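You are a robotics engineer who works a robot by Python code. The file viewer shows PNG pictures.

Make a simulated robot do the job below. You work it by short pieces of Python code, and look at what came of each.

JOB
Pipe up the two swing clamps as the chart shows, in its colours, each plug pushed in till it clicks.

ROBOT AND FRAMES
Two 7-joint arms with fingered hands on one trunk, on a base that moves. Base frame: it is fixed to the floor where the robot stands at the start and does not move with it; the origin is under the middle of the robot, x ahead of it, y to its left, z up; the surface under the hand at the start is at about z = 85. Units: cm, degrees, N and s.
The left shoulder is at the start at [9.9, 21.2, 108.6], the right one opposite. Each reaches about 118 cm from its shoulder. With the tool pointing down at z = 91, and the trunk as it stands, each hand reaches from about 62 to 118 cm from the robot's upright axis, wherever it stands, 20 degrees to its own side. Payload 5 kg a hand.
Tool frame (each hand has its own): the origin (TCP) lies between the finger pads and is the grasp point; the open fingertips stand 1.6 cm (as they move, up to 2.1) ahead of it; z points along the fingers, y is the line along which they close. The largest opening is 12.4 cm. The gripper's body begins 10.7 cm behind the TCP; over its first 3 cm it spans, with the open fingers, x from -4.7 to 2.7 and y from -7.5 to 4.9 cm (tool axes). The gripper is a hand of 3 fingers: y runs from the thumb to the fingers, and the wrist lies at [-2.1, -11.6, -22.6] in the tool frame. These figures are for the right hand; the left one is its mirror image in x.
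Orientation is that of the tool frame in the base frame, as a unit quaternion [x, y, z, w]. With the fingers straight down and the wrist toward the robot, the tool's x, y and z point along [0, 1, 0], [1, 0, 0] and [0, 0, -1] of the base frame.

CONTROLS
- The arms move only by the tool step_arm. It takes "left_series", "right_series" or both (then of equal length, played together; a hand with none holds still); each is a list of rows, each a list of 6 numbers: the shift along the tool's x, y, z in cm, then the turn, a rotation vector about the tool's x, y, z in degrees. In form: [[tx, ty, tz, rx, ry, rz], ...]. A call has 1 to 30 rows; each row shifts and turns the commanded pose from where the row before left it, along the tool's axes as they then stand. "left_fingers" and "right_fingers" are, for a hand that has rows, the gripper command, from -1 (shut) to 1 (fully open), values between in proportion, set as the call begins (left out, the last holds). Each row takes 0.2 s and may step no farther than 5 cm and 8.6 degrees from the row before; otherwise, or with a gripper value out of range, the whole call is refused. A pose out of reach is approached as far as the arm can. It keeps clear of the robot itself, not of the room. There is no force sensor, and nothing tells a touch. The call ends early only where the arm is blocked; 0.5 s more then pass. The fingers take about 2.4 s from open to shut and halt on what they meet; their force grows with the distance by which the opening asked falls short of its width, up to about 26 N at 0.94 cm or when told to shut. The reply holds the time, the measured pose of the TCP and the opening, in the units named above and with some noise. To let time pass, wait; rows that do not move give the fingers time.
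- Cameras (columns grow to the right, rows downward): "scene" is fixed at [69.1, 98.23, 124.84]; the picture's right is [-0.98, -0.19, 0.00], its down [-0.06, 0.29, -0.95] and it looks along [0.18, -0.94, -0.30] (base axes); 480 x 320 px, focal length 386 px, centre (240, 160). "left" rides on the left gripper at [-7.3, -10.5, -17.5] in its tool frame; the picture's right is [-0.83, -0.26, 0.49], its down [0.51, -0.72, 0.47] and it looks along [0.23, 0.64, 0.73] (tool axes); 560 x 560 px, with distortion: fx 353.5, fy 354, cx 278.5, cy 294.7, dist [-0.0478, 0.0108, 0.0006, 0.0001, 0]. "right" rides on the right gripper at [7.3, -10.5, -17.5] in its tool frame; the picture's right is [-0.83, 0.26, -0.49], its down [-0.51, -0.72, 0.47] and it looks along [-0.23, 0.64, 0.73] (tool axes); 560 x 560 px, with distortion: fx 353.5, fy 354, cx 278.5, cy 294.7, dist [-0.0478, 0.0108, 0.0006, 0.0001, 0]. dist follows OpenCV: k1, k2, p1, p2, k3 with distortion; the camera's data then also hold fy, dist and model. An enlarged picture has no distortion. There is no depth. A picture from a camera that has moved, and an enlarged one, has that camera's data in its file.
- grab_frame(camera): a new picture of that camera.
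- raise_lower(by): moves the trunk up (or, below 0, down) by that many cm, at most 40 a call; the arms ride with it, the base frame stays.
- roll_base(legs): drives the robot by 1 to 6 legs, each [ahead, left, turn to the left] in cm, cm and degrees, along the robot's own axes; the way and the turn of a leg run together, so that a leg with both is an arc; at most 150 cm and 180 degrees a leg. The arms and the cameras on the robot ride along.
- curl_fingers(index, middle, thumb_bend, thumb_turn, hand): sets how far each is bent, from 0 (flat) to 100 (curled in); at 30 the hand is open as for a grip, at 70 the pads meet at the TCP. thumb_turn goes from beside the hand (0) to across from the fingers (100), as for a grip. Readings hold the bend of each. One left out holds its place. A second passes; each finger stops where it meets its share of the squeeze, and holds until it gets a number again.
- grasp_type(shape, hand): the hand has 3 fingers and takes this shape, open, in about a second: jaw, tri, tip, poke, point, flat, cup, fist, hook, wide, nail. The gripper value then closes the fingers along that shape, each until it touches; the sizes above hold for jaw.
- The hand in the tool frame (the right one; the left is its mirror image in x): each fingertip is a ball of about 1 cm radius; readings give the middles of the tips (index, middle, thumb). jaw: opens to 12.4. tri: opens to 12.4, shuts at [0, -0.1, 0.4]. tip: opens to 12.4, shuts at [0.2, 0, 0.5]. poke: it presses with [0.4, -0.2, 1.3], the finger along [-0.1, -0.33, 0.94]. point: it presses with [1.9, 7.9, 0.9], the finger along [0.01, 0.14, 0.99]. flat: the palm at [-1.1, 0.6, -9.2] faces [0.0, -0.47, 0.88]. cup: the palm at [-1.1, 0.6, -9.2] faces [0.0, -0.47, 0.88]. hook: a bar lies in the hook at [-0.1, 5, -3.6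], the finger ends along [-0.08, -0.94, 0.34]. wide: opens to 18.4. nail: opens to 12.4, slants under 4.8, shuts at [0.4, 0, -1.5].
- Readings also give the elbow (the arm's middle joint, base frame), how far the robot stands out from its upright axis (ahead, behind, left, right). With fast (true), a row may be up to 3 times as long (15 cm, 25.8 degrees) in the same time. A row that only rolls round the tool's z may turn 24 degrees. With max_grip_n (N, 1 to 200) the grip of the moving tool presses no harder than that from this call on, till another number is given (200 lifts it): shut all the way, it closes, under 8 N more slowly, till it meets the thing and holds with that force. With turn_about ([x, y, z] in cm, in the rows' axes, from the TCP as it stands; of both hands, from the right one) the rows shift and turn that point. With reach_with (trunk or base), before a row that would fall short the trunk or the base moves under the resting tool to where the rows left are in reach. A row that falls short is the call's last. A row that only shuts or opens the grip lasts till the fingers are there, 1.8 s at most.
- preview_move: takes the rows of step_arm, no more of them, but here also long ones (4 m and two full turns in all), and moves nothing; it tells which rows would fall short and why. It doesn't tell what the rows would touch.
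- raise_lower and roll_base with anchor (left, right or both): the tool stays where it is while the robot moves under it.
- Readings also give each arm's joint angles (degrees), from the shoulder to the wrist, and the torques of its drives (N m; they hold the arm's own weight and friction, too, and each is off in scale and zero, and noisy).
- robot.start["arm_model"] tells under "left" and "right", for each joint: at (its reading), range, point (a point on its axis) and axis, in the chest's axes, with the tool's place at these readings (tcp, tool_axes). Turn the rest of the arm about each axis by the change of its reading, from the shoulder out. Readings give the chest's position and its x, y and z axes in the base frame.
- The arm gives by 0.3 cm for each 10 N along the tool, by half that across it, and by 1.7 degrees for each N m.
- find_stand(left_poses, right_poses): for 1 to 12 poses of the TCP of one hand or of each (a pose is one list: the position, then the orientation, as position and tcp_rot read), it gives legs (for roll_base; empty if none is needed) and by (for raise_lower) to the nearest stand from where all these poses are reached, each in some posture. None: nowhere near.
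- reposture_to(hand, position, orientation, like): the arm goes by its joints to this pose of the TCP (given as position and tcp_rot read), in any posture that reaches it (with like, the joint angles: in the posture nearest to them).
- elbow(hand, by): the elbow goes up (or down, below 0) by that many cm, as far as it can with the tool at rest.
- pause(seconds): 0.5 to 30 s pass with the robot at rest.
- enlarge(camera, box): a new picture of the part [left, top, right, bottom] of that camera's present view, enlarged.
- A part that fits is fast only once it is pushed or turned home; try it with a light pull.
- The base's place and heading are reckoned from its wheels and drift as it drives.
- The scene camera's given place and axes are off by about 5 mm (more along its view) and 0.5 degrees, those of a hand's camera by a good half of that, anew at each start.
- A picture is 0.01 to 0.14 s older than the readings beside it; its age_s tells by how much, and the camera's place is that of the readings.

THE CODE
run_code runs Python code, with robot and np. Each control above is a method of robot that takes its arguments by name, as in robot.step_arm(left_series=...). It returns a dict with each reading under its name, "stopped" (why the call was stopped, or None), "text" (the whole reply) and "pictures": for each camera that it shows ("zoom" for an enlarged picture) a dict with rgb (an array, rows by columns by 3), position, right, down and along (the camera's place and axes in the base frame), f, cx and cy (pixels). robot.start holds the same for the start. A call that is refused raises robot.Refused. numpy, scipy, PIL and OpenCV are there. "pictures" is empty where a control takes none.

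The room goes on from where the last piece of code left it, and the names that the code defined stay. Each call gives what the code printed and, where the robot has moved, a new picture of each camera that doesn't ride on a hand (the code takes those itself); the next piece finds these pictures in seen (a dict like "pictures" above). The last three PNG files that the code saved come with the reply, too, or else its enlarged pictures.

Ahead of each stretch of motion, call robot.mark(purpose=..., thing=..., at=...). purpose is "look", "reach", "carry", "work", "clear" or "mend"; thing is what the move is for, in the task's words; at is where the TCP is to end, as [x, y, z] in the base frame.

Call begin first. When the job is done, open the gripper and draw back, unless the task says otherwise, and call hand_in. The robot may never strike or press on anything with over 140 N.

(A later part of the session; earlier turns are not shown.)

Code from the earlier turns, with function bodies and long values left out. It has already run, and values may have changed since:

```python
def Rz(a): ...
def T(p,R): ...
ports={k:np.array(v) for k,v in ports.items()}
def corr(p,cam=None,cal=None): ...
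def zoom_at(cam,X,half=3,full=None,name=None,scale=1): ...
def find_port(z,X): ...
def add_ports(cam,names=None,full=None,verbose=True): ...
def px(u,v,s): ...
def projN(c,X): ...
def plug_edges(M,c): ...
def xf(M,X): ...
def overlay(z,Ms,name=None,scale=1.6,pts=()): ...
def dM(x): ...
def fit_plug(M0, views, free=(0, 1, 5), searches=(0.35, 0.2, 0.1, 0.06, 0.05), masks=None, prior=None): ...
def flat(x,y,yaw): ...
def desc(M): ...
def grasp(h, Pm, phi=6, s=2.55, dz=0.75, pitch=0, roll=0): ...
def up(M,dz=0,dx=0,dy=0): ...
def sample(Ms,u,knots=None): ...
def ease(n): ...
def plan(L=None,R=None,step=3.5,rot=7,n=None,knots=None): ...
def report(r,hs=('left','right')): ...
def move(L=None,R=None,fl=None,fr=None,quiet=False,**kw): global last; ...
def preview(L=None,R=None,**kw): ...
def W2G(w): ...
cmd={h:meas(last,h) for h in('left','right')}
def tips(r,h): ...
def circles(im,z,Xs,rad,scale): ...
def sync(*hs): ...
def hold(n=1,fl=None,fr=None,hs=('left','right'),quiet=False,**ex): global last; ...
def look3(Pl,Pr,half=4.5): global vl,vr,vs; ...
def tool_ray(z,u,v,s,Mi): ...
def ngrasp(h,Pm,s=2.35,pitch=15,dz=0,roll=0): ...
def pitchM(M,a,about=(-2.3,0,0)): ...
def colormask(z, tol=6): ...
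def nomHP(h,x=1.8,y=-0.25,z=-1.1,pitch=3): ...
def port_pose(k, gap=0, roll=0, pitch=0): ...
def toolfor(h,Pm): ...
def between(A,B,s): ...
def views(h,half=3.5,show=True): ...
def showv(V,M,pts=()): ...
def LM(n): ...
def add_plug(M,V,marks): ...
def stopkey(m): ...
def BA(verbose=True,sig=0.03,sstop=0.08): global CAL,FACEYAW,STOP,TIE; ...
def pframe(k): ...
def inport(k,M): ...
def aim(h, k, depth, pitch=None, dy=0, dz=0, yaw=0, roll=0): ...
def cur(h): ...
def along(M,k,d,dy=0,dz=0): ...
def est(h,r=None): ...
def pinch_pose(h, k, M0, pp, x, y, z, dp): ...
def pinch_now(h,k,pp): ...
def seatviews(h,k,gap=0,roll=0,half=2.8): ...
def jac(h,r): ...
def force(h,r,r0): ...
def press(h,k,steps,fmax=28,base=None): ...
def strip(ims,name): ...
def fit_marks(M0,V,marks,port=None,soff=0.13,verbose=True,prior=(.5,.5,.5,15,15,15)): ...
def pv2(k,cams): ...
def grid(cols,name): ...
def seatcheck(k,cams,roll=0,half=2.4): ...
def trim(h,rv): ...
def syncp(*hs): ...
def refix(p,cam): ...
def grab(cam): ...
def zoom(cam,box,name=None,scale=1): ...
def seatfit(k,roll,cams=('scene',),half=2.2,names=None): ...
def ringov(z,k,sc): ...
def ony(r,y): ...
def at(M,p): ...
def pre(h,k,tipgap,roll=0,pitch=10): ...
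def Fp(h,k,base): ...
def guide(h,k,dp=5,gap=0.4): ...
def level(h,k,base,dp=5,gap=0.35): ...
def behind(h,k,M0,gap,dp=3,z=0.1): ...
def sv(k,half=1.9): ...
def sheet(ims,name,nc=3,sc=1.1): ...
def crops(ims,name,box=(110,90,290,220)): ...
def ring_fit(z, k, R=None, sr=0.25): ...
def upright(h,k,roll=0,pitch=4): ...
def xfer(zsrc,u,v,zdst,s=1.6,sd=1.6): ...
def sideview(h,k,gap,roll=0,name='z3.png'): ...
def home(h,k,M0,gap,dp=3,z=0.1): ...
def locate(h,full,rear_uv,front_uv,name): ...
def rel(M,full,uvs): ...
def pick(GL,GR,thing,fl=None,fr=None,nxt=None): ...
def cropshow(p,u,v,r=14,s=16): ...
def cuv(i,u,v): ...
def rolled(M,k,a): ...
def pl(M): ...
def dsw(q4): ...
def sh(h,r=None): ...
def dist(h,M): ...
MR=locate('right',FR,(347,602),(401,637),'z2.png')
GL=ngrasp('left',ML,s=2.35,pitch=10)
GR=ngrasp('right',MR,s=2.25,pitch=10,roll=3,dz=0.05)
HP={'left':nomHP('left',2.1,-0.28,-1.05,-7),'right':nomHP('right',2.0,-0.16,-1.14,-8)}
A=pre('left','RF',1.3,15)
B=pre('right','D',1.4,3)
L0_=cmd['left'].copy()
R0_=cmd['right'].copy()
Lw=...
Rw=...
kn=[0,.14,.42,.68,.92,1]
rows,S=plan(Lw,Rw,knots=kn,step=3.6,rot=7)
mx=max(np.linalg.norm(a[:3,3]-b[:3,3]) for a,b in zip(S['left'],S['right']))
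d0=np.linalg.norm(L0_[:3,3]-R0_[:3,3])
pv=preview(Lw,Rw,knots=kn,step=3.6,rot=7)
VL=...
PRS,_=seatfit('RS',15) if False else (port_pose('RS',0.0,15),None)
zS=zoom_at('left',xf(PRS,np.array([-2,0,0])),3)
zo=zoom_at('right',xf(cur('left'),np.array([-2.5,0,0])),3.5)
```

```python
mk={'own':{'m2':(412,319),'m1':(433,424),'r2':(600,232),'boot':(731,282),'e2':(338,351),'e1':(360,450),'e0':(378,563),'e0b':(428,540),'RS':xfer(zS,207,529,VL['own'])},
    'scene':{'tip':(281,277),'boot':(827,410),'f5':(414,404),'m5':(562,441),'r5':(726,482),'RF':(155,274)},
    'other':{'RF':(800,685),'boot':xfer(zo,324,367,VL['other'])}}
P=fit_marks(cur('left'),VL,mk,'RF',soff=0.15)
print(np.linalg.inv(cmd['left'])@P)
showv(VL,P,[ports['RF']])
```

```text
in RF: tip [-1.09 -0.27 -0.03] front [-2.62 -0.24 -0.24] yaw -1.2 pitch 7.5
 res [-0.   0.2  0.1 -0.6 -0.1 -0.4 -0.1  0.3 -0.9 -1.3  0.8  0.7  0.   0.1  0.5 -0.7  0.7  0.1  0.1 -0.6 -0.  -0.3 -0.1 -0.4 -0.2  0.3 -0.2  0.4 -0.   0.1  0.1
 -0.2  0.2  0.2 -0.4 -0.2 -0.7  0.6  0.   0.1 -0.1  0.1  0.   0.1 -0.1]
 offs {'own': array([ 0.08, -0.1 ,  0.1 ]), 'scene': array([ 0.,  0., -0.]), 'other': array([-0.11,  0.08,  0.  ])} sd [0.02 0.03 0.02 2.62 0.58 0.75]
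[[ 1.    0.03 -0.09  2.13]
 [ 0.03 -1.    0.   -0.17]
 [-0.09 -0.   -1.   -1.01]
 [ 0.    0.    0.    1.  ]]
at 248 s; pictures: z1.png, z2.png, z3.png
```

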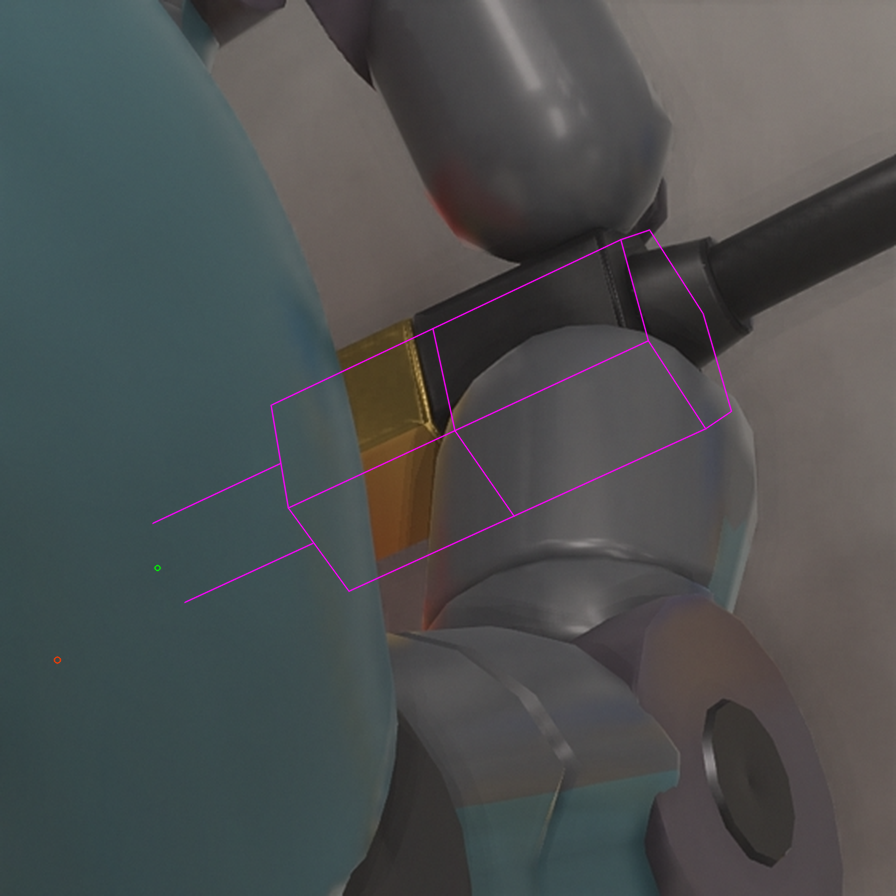

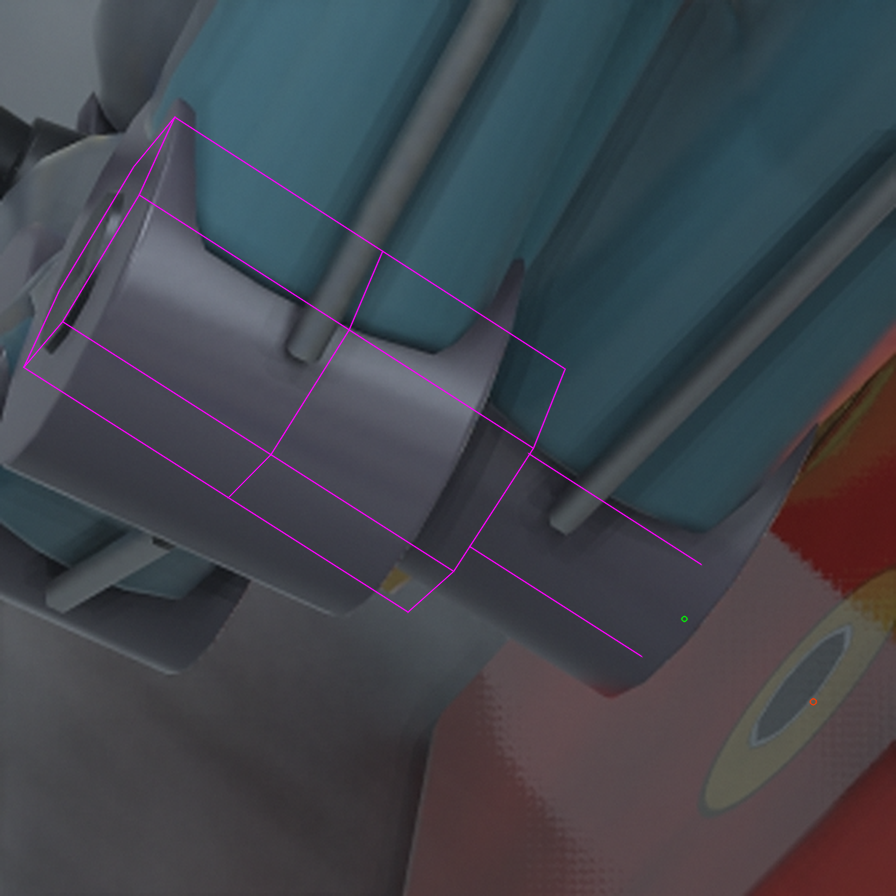

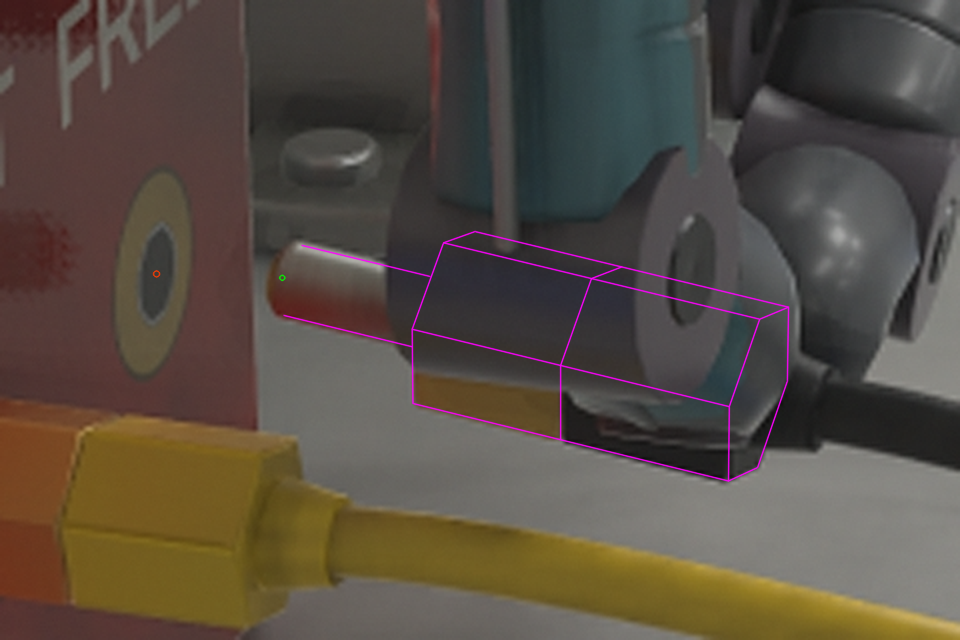

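```python
HP['left']=np.linalg.inv(cmd['left'])@P
robot.mark(purpose='work',thing='black tube plug into the red clamp FREE port',at=[float(v) for v in aim('left','RF',1.5,pitch=5)[:3,3]])
base,F=guide('left','RF')
if F[0]<6.5:
    M0,pp=level('left','RF',base)
    sideview('left','RF',0.6,15)
else:
    sideview('left','RF',1.0,15)
```

```text
entered: F [ 4.1   1.07 -0.06] pos err [-0.24 -0.   -0.06]
levelled: s 2.60 pinch [-2.94  0.12 -0.06] F [ 8.71 -0.2   2.51]
at 251 s; pictures: scene, z3.png, z1.png
```

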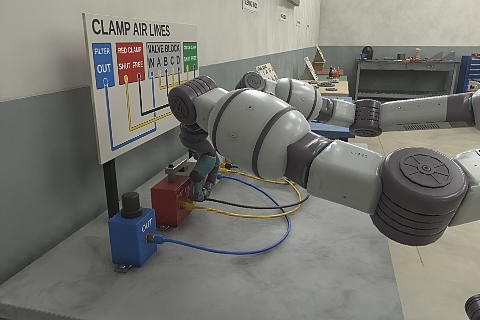

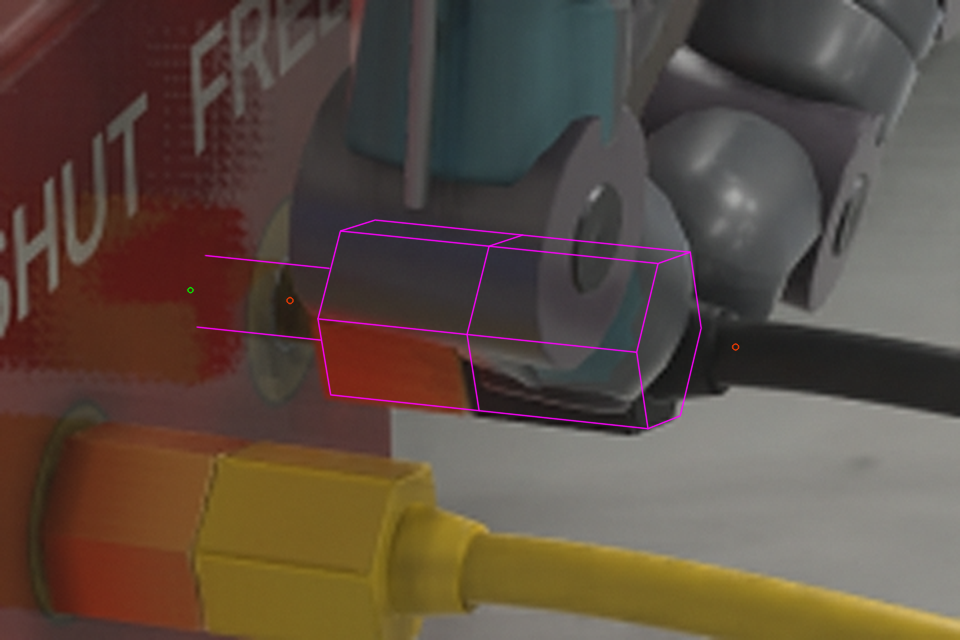

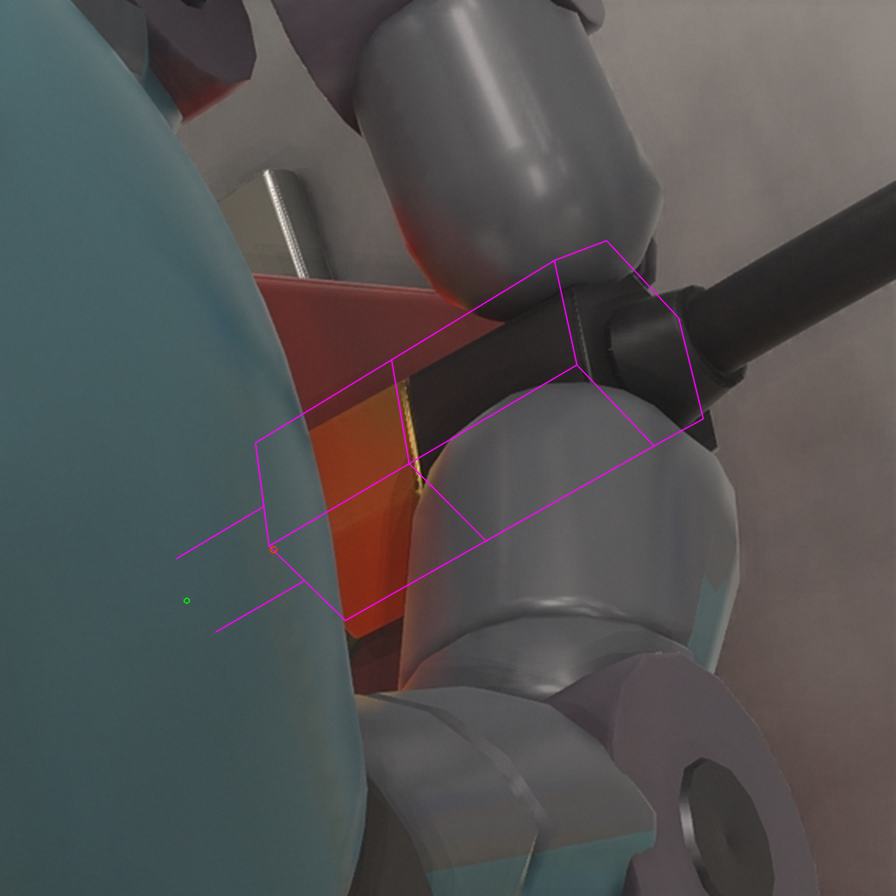

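```python
base=home('left','RF',M0,0.6,z=0.15)
VR=views('right',2.8,show=False);VRo=VR['other'];cmdR_at=est('right').copy()
overlay(VRo,[cur('right')],'z2.png',1.6,[ports['D']])
```

```text
behind: tips [-4.7  -0.77 -0.12 -4.46  1.15  0.61] w 0.02
cmd x -2.65 tips x [-3.66 -3.64] F [30.63  3.61  3.4 ] w 0.02
cmd x -4.37 tips x [-4.2  -4.06] F [-7.48 -0.05  0.79] w 0.02
at 258 s; pictures: scene, z1.png, z2.png
```

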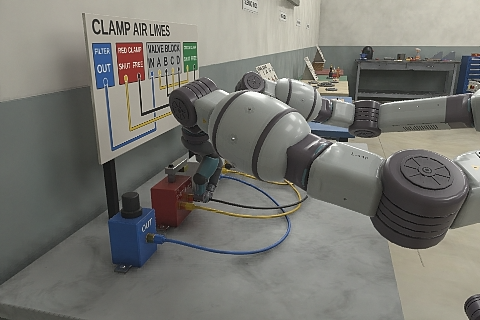

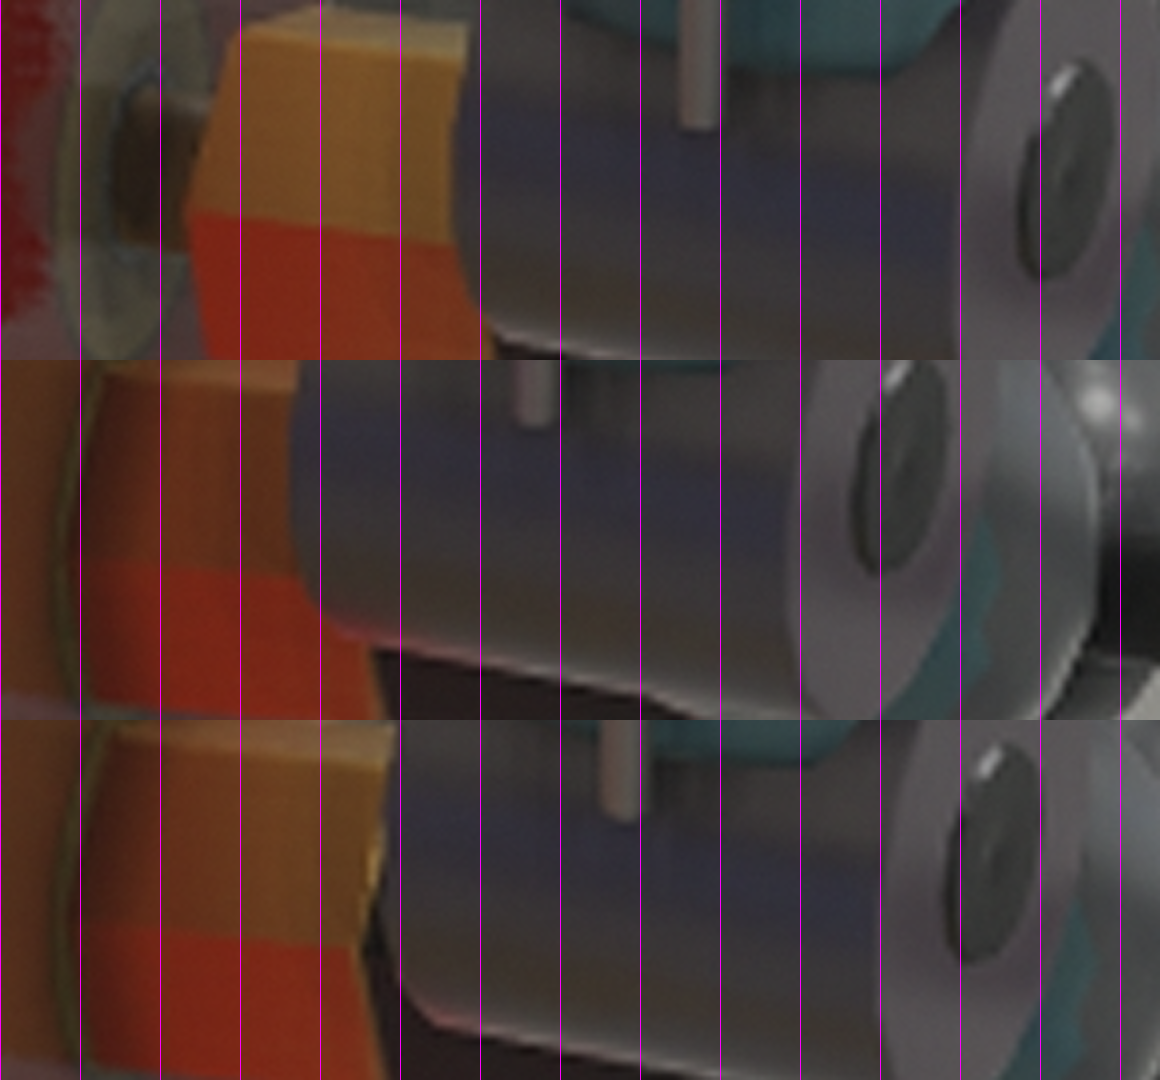

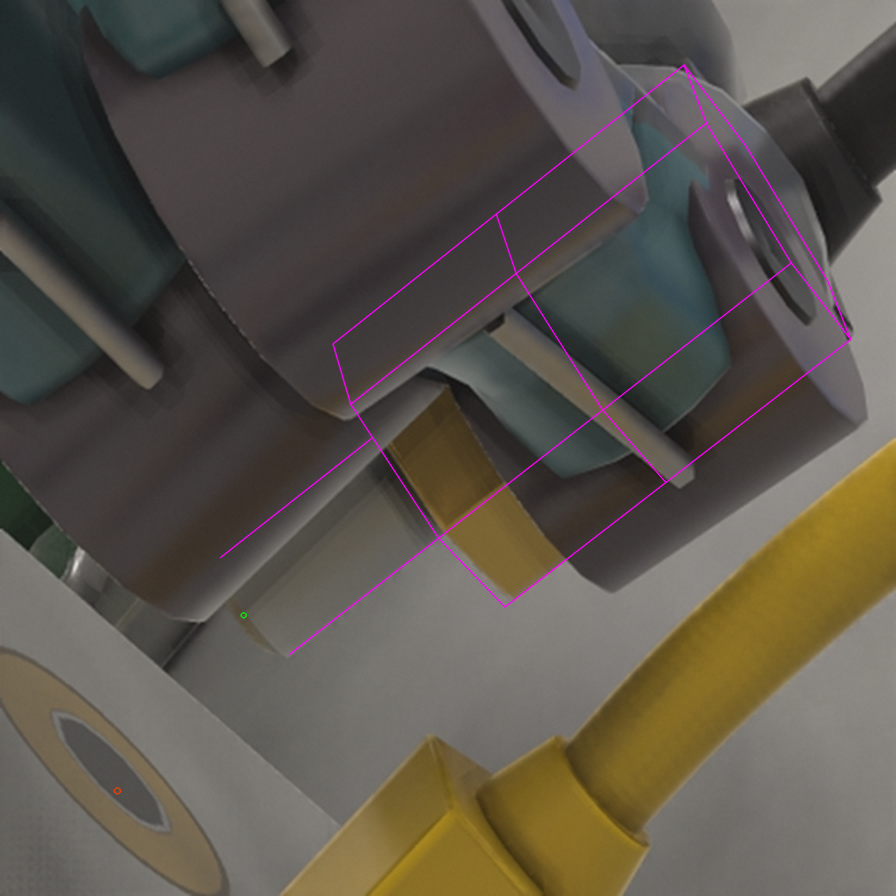

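```python
A=along(cmd['left']@T([0,0,-3.5],np.eye(3)),'RF',-0.8)
H=at(cmd['left'],[66,26,99]);H[:3,:3]=Rz(12)@rolled(cmd['left'],'RF',-8)[:3,:3]
print(preview([A,up(between(A,H,0.4),2),H],step=3.5,rot=7)[:300])
# where D would fall in the left picture
cam=xf(H,np.array([-7.3,-10.5,-17.5]));d=H[:3,:3].T@(ports['D']-cam)
rr=np.array([-0.83,-0.26,0.49]);dd=np.array([0.51,-0.72,0.47]);aa=np.array([0.23,0.64,0.73])
print('D at 1.6x',1.6*(278.5+353.5*d@rr/(d@aa)),1.6*(294.7+354*d@dd/(d@aa)))
```

```text
every row is in reach
left fingertips at the last pose, as now bent (base frame): [[65.4, 25.2, 100.3], [66.4, 25.7, 106.2], [65.2, 26.9, 100.7]]
D at 1.6x 216.5287585582861 292.09314362328115
at 258 s; pictures: scene
```

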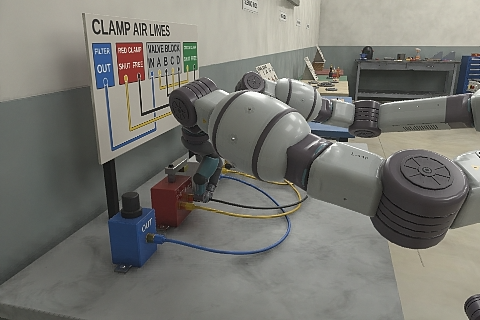

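```python
def dpix(H):
    cam=xf(H,np.array([-7.3,-10.5,-17.5]));d=H[:3,:3].T@(ports['D']-cam)
    return round(1.6*(278.5+353.5*d@rr/(d@aa))),round(1.6*(294.7+354*d@dd/(d@aa)))
for p in ([66,26,99],[66,18,99],[70,20,98]):
  for yaw in (0,12,30,45):
    for ro in (0,-8,-15):
        H=at(cmd['left'],p);H[:3,:3]=Rz(yaw)@rolled(cmd['left'],'RF',ro)[:3,:3];print(p,yaw,ro,dpix(H),end=' | ')
    print()
```

```text
[66, 26, 99] 0 0 (110, 346) | [66, 26, 99] 0 -8 (165, 378) | [66, 26, 99] 0 -15 (206, 407) | 
[66, 26, 99] 12 0 (158, 249) | [66, 26, 99] 12 -8 (217, 292) | [66, 26, 99] 12 -15 (260, 328) | 
[66, 26, 99] 30 0 (253, 108) | [66, 26, 99] 30 -8 (312, 169) | [66, 26, 99] 30 -15 (356, 218) | 
[66, 26, 99] 45 0 (359, -10) | [66, 26, 99] 45 -8 (413, 68) | [66, 26, 99] 45 -15 (454, 128) | 
[66, 18, 99] 0 0 (121, 405) | [66, 18, 99] 0 -8 (168, 431) | [66, 18, 99] 0 -15 (204, 456) | 
[66, 18, 99] 12 0 (162, 313) | [66, 18, 99] 12 -8 (213, 348) | [66, 18, 99] 12 -15 (253, 379) | 
[66, 18, 99] 30 0 (243, 182) | [66, 18, 99] 30 -8 (297, 232) | [66, 18, 99] 30 -15 (338, 273) | 
[66, 18, 99] 45 0 (333, 76) | [66, 18, 99] 45 -8 (385, 140) | [66, 18, 99] 45 -15 (424, 190) | 
[70, 20, 98] 0 0 (132, 360) | [70, 20, 98] 0 -8 (182, 390) | [70, 20, 98] 0 -15 (220, 416) | 
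[70, 20, 98] 12 0 (177, 270) | [70, 20, 98] 12 -8 (231, 309) | [70, 20, 98] 12 -15 (272, 342) | 
[70, 20, 98] 30 0 (267, 139) | [70, 20, 98] 30 -8 (321, 194) | [70, 20, 98] 30 -15 (363, 239) | 
[70, 20, 98] 45 0 (368, 32) | [70, 20, 98] 45 -8 (417, 102) | [70, 20, 98] 45 -15 (456, 156) |
at 258 s; pictures: none, as the robot has not moved
```

```python
H=at(cmd['left'],[66,26,99]);H[:3,:3]=Rz(45)@rolled(cmd['left'],'RF',-15)[:3,:3]
robot.mark(purpose='clear',thing='black tube plug in the red clamp FREE port',at=[66.0,26.0,99.0])
move(L=[along(cmd['left'],'RF',0.3)],n=3,fl=W2G(2.6),quiet=True)
A=along(cmd['left']@T([0,0,-3.5],np.eye(3)),'RF',-0.8)
move(L=[A],step=1.5,rot=7,quiet=True)
B_=up(between(A,H,0.3),3.5)
move(L=[B_],step=3.5,rot=7,quiet=True)
move(L=[H],step=3.5,rot=7,fl=1)
syncp()
M,vs_=seatfit('RF',15);overlay(vs_[0],[M],'z0.png',2,[ports['RF']])
VR=views('right',2.8,show=False);showv(VR,cur('right'),[ports['D'],ports['C']])
```

```text
rows 8
left pos [65.9  25.97 98.93] err [-0.1  -0.03 -0.07] rot [-0.16  0.07 -0.05] w 11.93 tips [[-0.01, 6.67, 0.36], [1.2, -0.36, -5.8], [-0.02, -7.27, 0.17]] q [107.0, 67.8, -49.3, 122.7, 85.2, -76.5, 6.0]
t 264.3 stopped None chest [8.24, -0.0, 109.56]
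in RF: tip [ 1.56  0.   -0.02] front [ 0.01  0.   -0.02] yaw 0.0 pitch -0.0 (163, 147)
at 264 s; pictures: scene, z1.png, z2.png, z3.png
```

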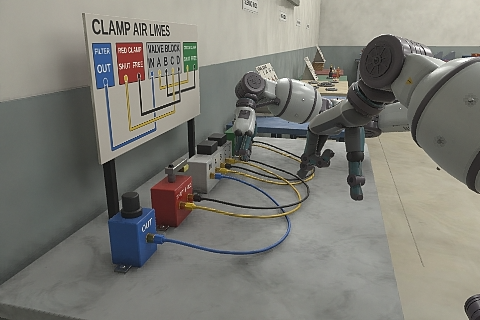

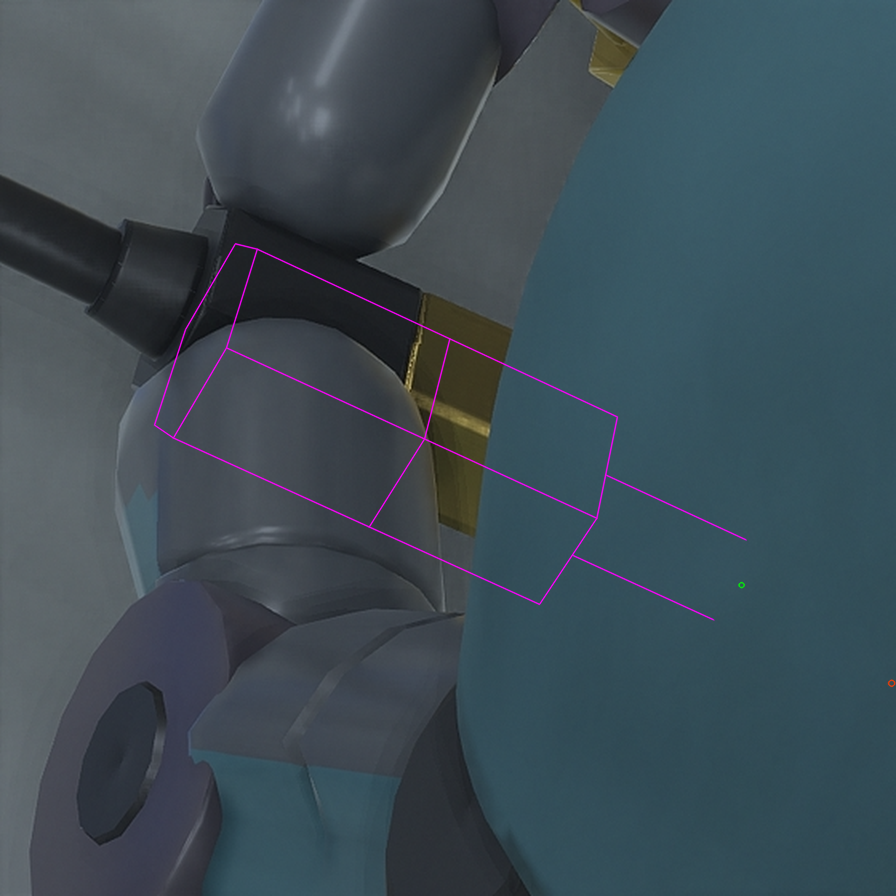

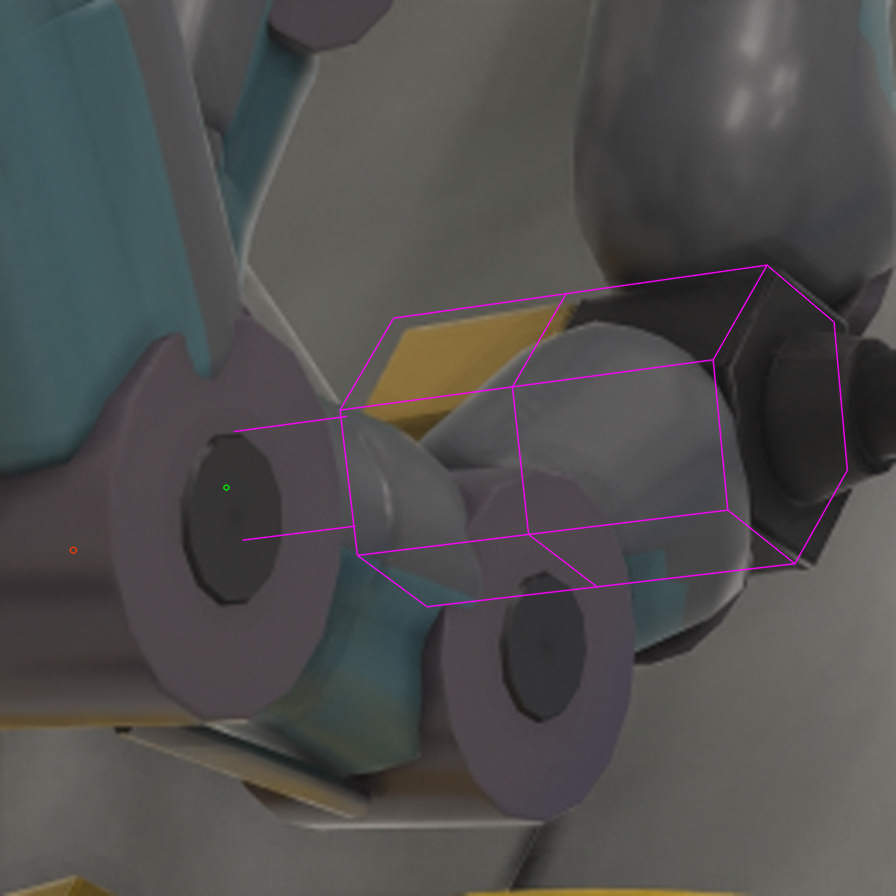

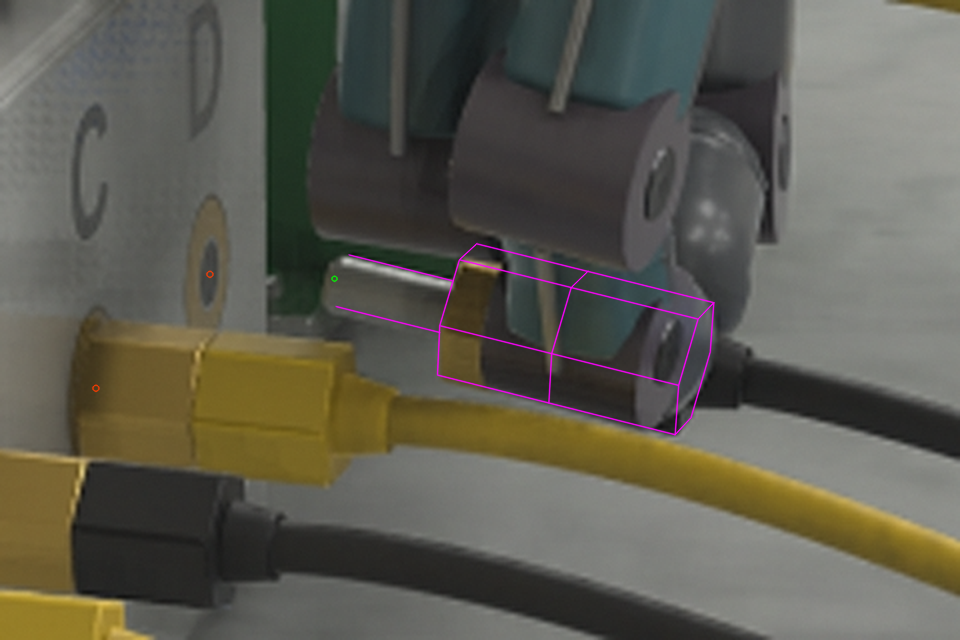

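```python
PC=port_pose('C',0.0,0)
zC=zoom_at('left',xf(PC,np.array([-2,-1.5,0])),4.5)
overlay(zC,[PC],'z1.png',1.6,[ports['C'],xf(PC,LM('boot'))])
zb=zoom_at('left',xf(cur('right'),np.array([-2.5,0,0])),2.8)
overlay(zb,[cur('right')],'z2.png',1.6,[xf(cur('right'),LM('boot'))])
zC2=zoom_at('right',xf(PC,np.array([-1.5,0,0])),3.5)
overlay(zC2,[PC],'z3.png',1.6,[ports['C'],xf(PC,LM('boot'))])
```

```text
at 264 s; pictures: z1.png, z2.png, z3.png
```

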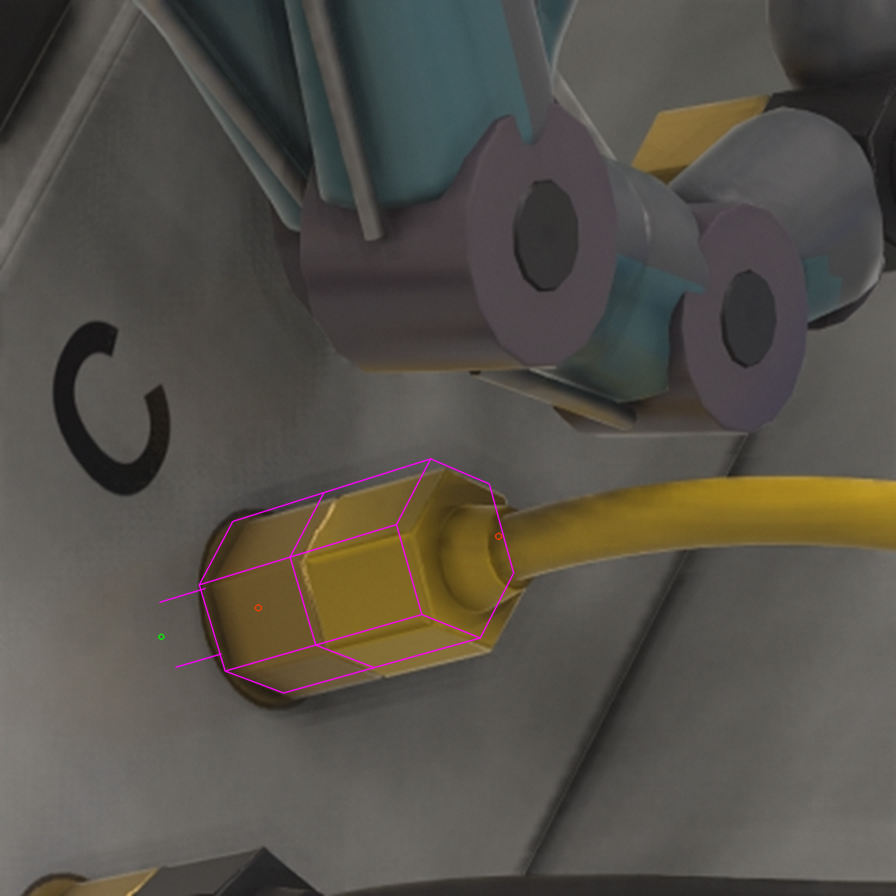

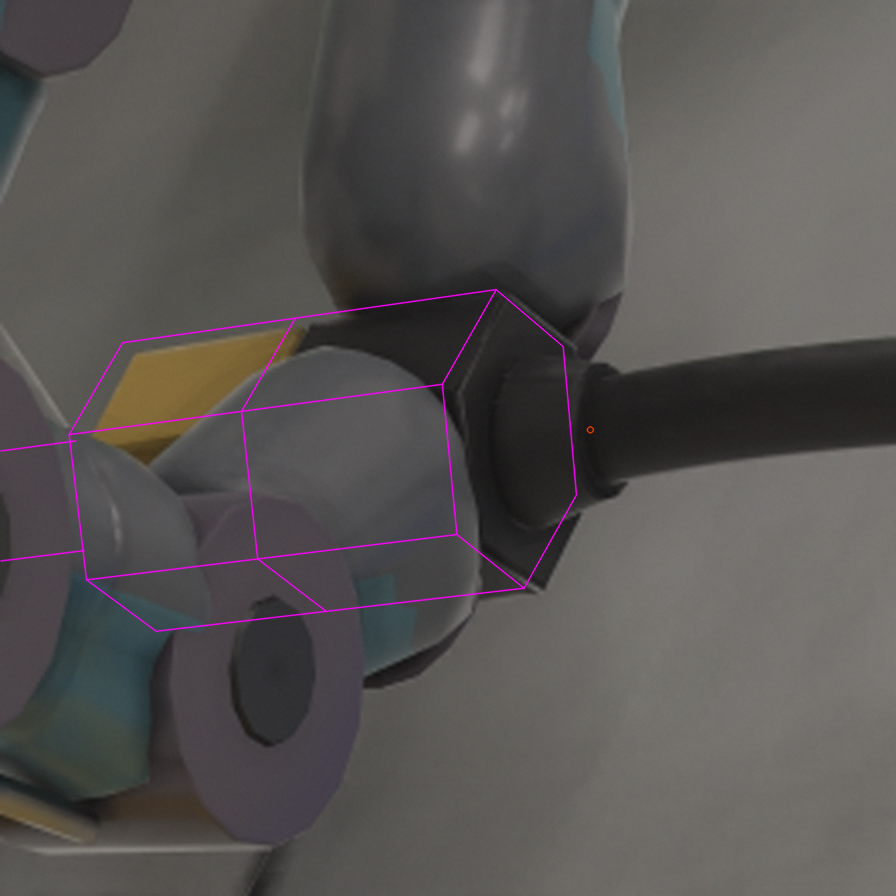

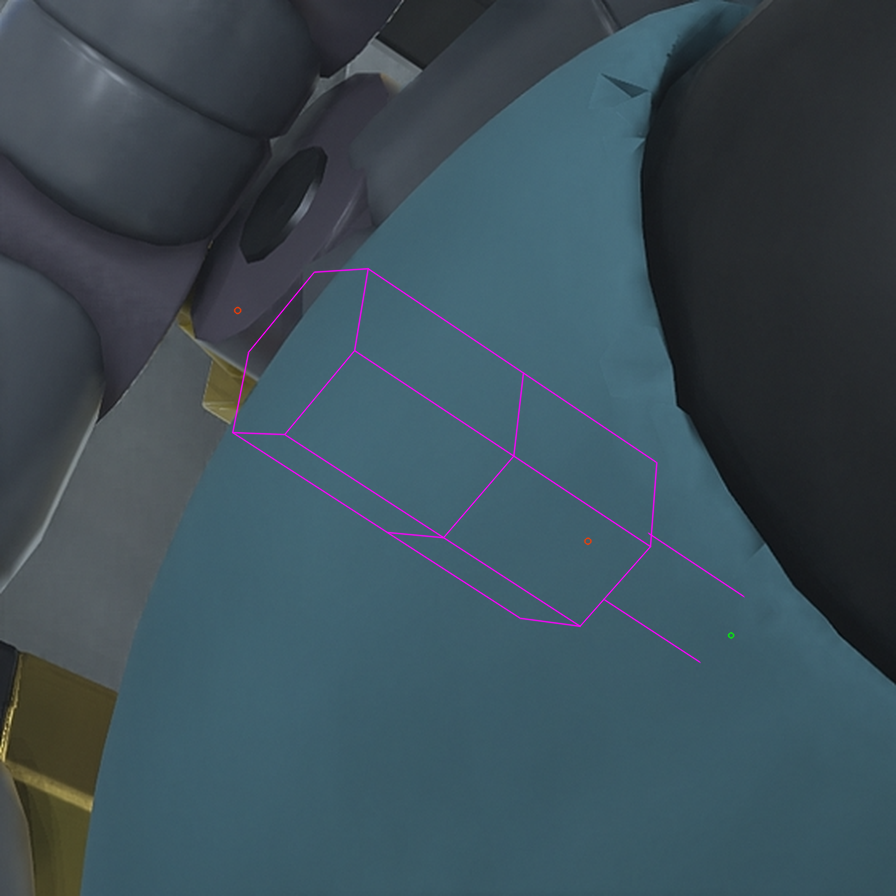

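```python
mk={'own':{'m1':(425,293),'m2':(410,394),'r1':(229,208),'r0':(207,205),'boot':(103,266),'e1':(511,330),'e2':(490,431),'e3':(476,537),'C':xfer(zC2,558,516,VR['own'])},
    'scene':{'tip':(333,283),'f0':(442,335),'f5':(441,381),'boot':(746,379),'D':(208,274)},
    'other':{'f2':(408,329),'m2':(579,301),'r2':(778,274),'r3':(846,324),'r5':(812,570),'boot':xfer(zb,606,430,VR['other']),'C':xfer(zC,269,617,VR['other'])}}
P=fit_marks(cur('right'),VR,mk,'D',soff=0.15)
print(np.linalg.inv(cmd['right'])@P)
showv(VR,P,[ports['D']])
```

```text
in D: tip [-1.62  0.15  0.1 ] front [-3.14  0.12 -0.16] yaw 1.3 pitch 9.5
 res [-0.4  0.3 -2.2 -0.6  0.7 -0.1  0.2  0.2  0.4 -0.3  0.8  0.1  0.3  0.8 -0.2 -1.3  1.3 -0.8  0.3 -0.7 -0.1 -1.8 -0.3 -1.3  0.2 -0.7  0.4  0.7  0.5  0.3 -0.6
 -1.2  1.4 -0.5  1.   0.3 -0.6  0.2 -0.   0.7 -0.4  0.3  0.6 -0.1 -0.9 -0.7  0.3 -0.7 -0.1  0.1  0.1 -0.1  0.   0.1]
 offs {'own': array([-0.19,  0.2 , -0.12]), 'scene': array([ 0.01,  0.01, -0.01]), 'other': array([-0.1 ,  0.04, -0.1 ])} sd [0.02 0.02 0.02 1.34 0.46 0.57]
[[-0.99  0.02  0.13 -1.95]
 [ 0.02  1.    0.03 -0.06]
 [-0.13  0.03 -0.99 -1.18]
 [ 0.    0.    0.    1.  ]]
at 264 s; pictures: z1.png, z2.png, z3.png
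```

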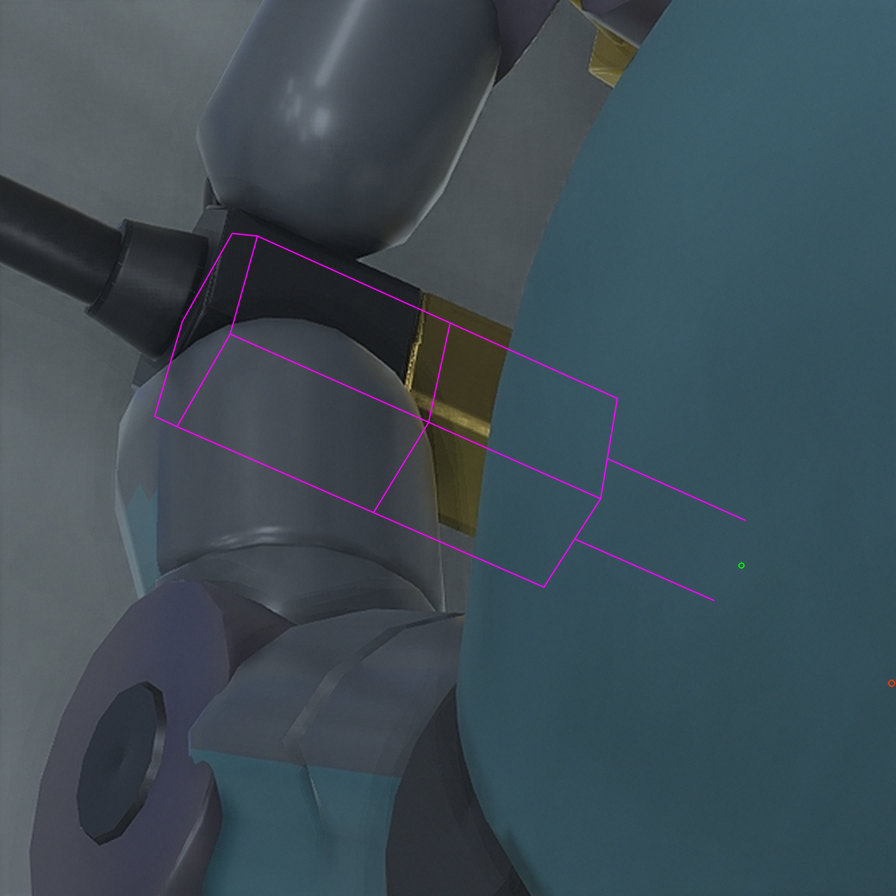

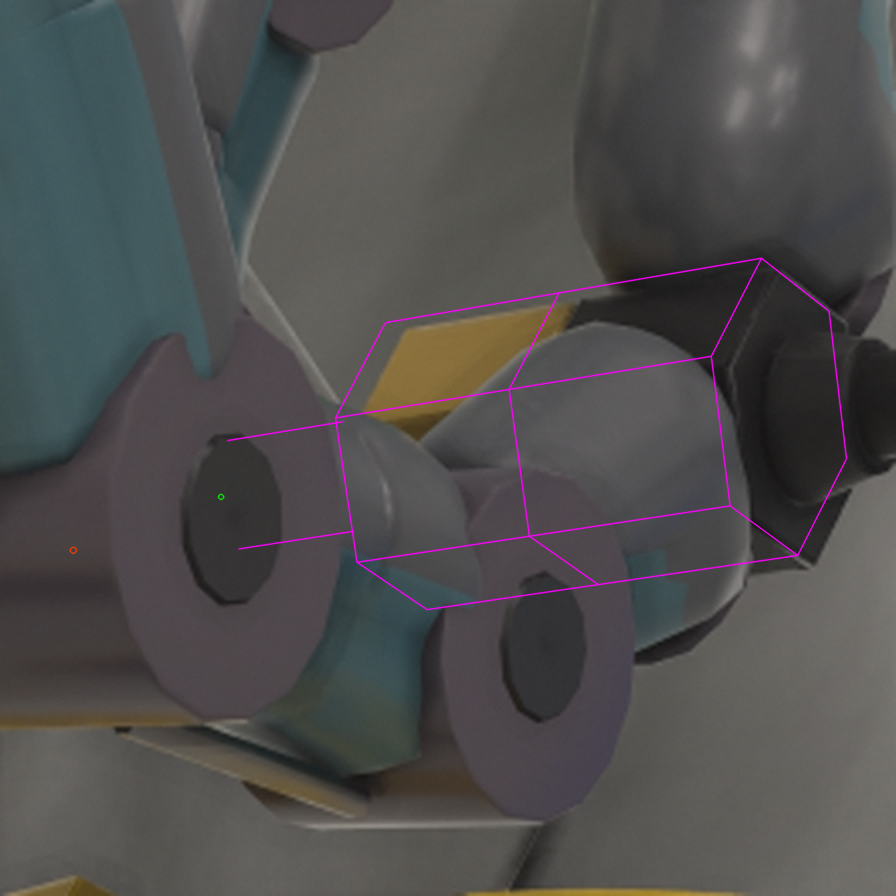

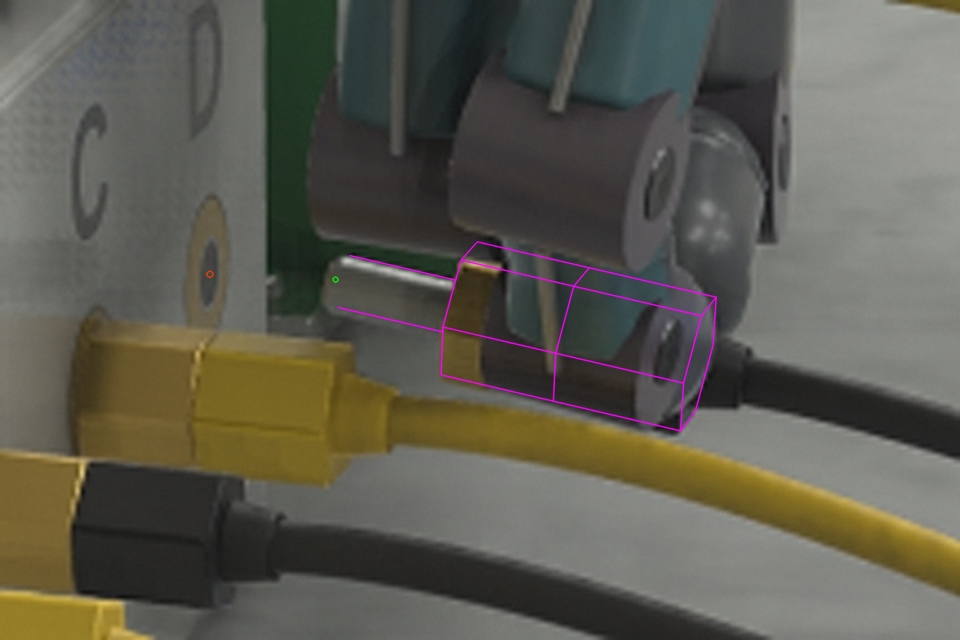

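```python
P[2,3]-=0.04
HP['right']=np.linalg.inv(cmd['right'])@P
robot.mark(purpose='work',thing='black tube plug into valve block port D',at=[float(v) for v in aim('right','D',1.5,pitch=5)[:3,3]])
base,F=guide('right','D')
if F[0]<6.5:
    M0,pp=level('right','D',base)
    sideview('right','D',0.6,3)
else:
    sideview('right','D',1.0,3)
```

```text
entered: F [ 3.73 -0.54  1.09] pos err [-0.05 -0.02  0.01]
levelled: s 2.42 pinch [-2.76  0.06 -0.19] F [9.94 0.31 6.43]
at 267 s; pictures: scene, z3.png, z1.png
```

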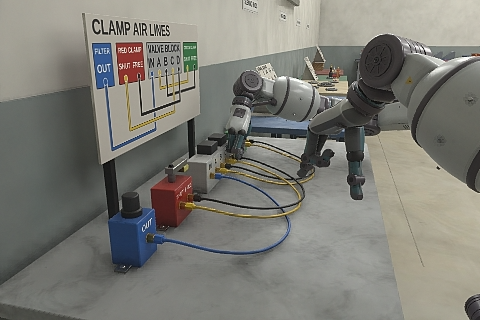

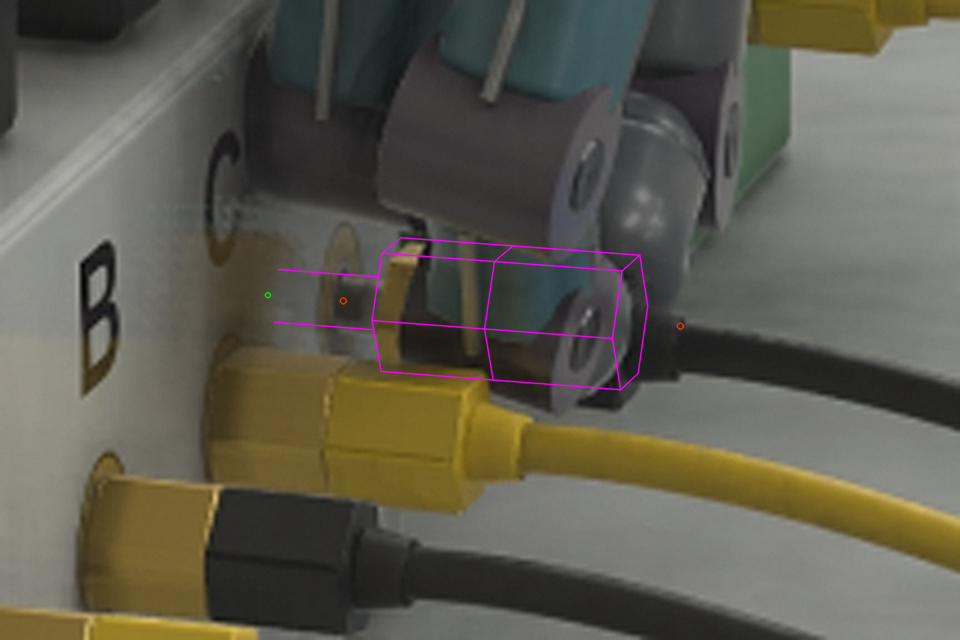

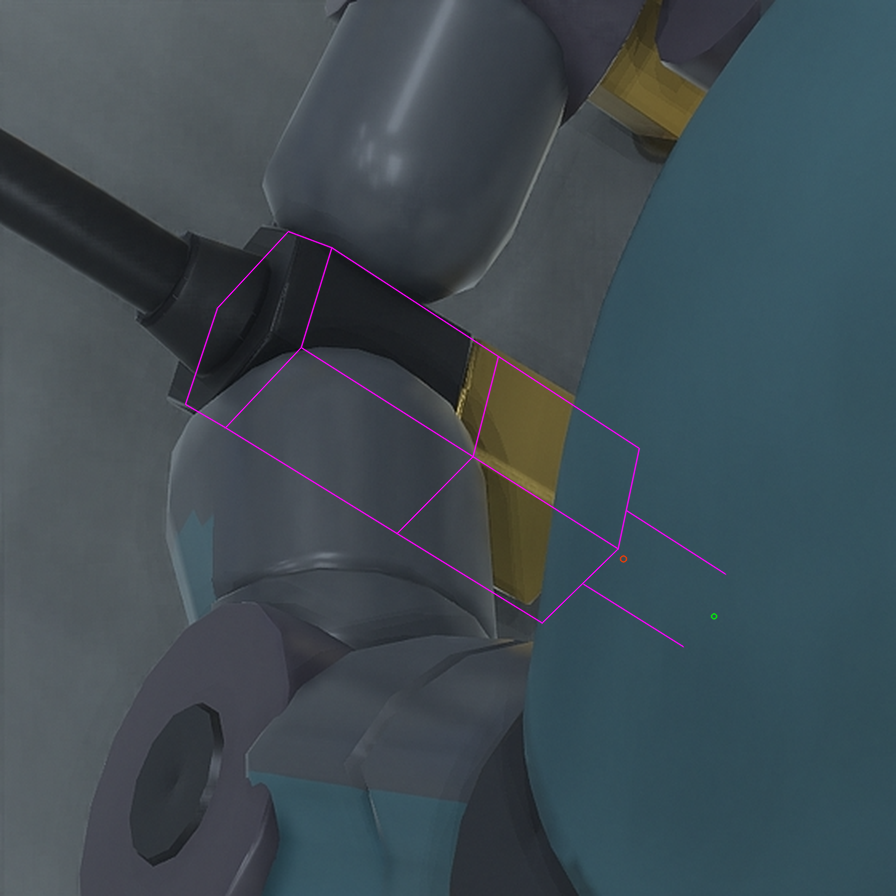

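```python
print(pframe('D')[:3,:3].T@M0[:3,:3])
base=home('right','D',rolled(M0,'D',1),0.6,z=0.15)
z=zoom_at('scene',xf(pframe('D'),np.array([-1.0,0,0])),1.6)
overlay(z,[port_pose('D',0.0,0)],'z2.png',2,[ports['D']])
```

```text
[[-1.    0.01  0.03]
 [ 0.01  1.    0.05]
 [-0.03  0.05 -1.  ]]
behind: tips [-4.51  0.95  0.12 -4.17 -1.46  0.25] w 0.12
cmd x -2.65 tips x [-3.67 -3.63] F [29.51  2.3   5.09] w 0.01
cmd x -4.32 tips x [-3.99 -3.83] F [-6.21 -0.24 -2.33] w 0.01
at 276 s; pictures: scene, z1.png, z2.png
```

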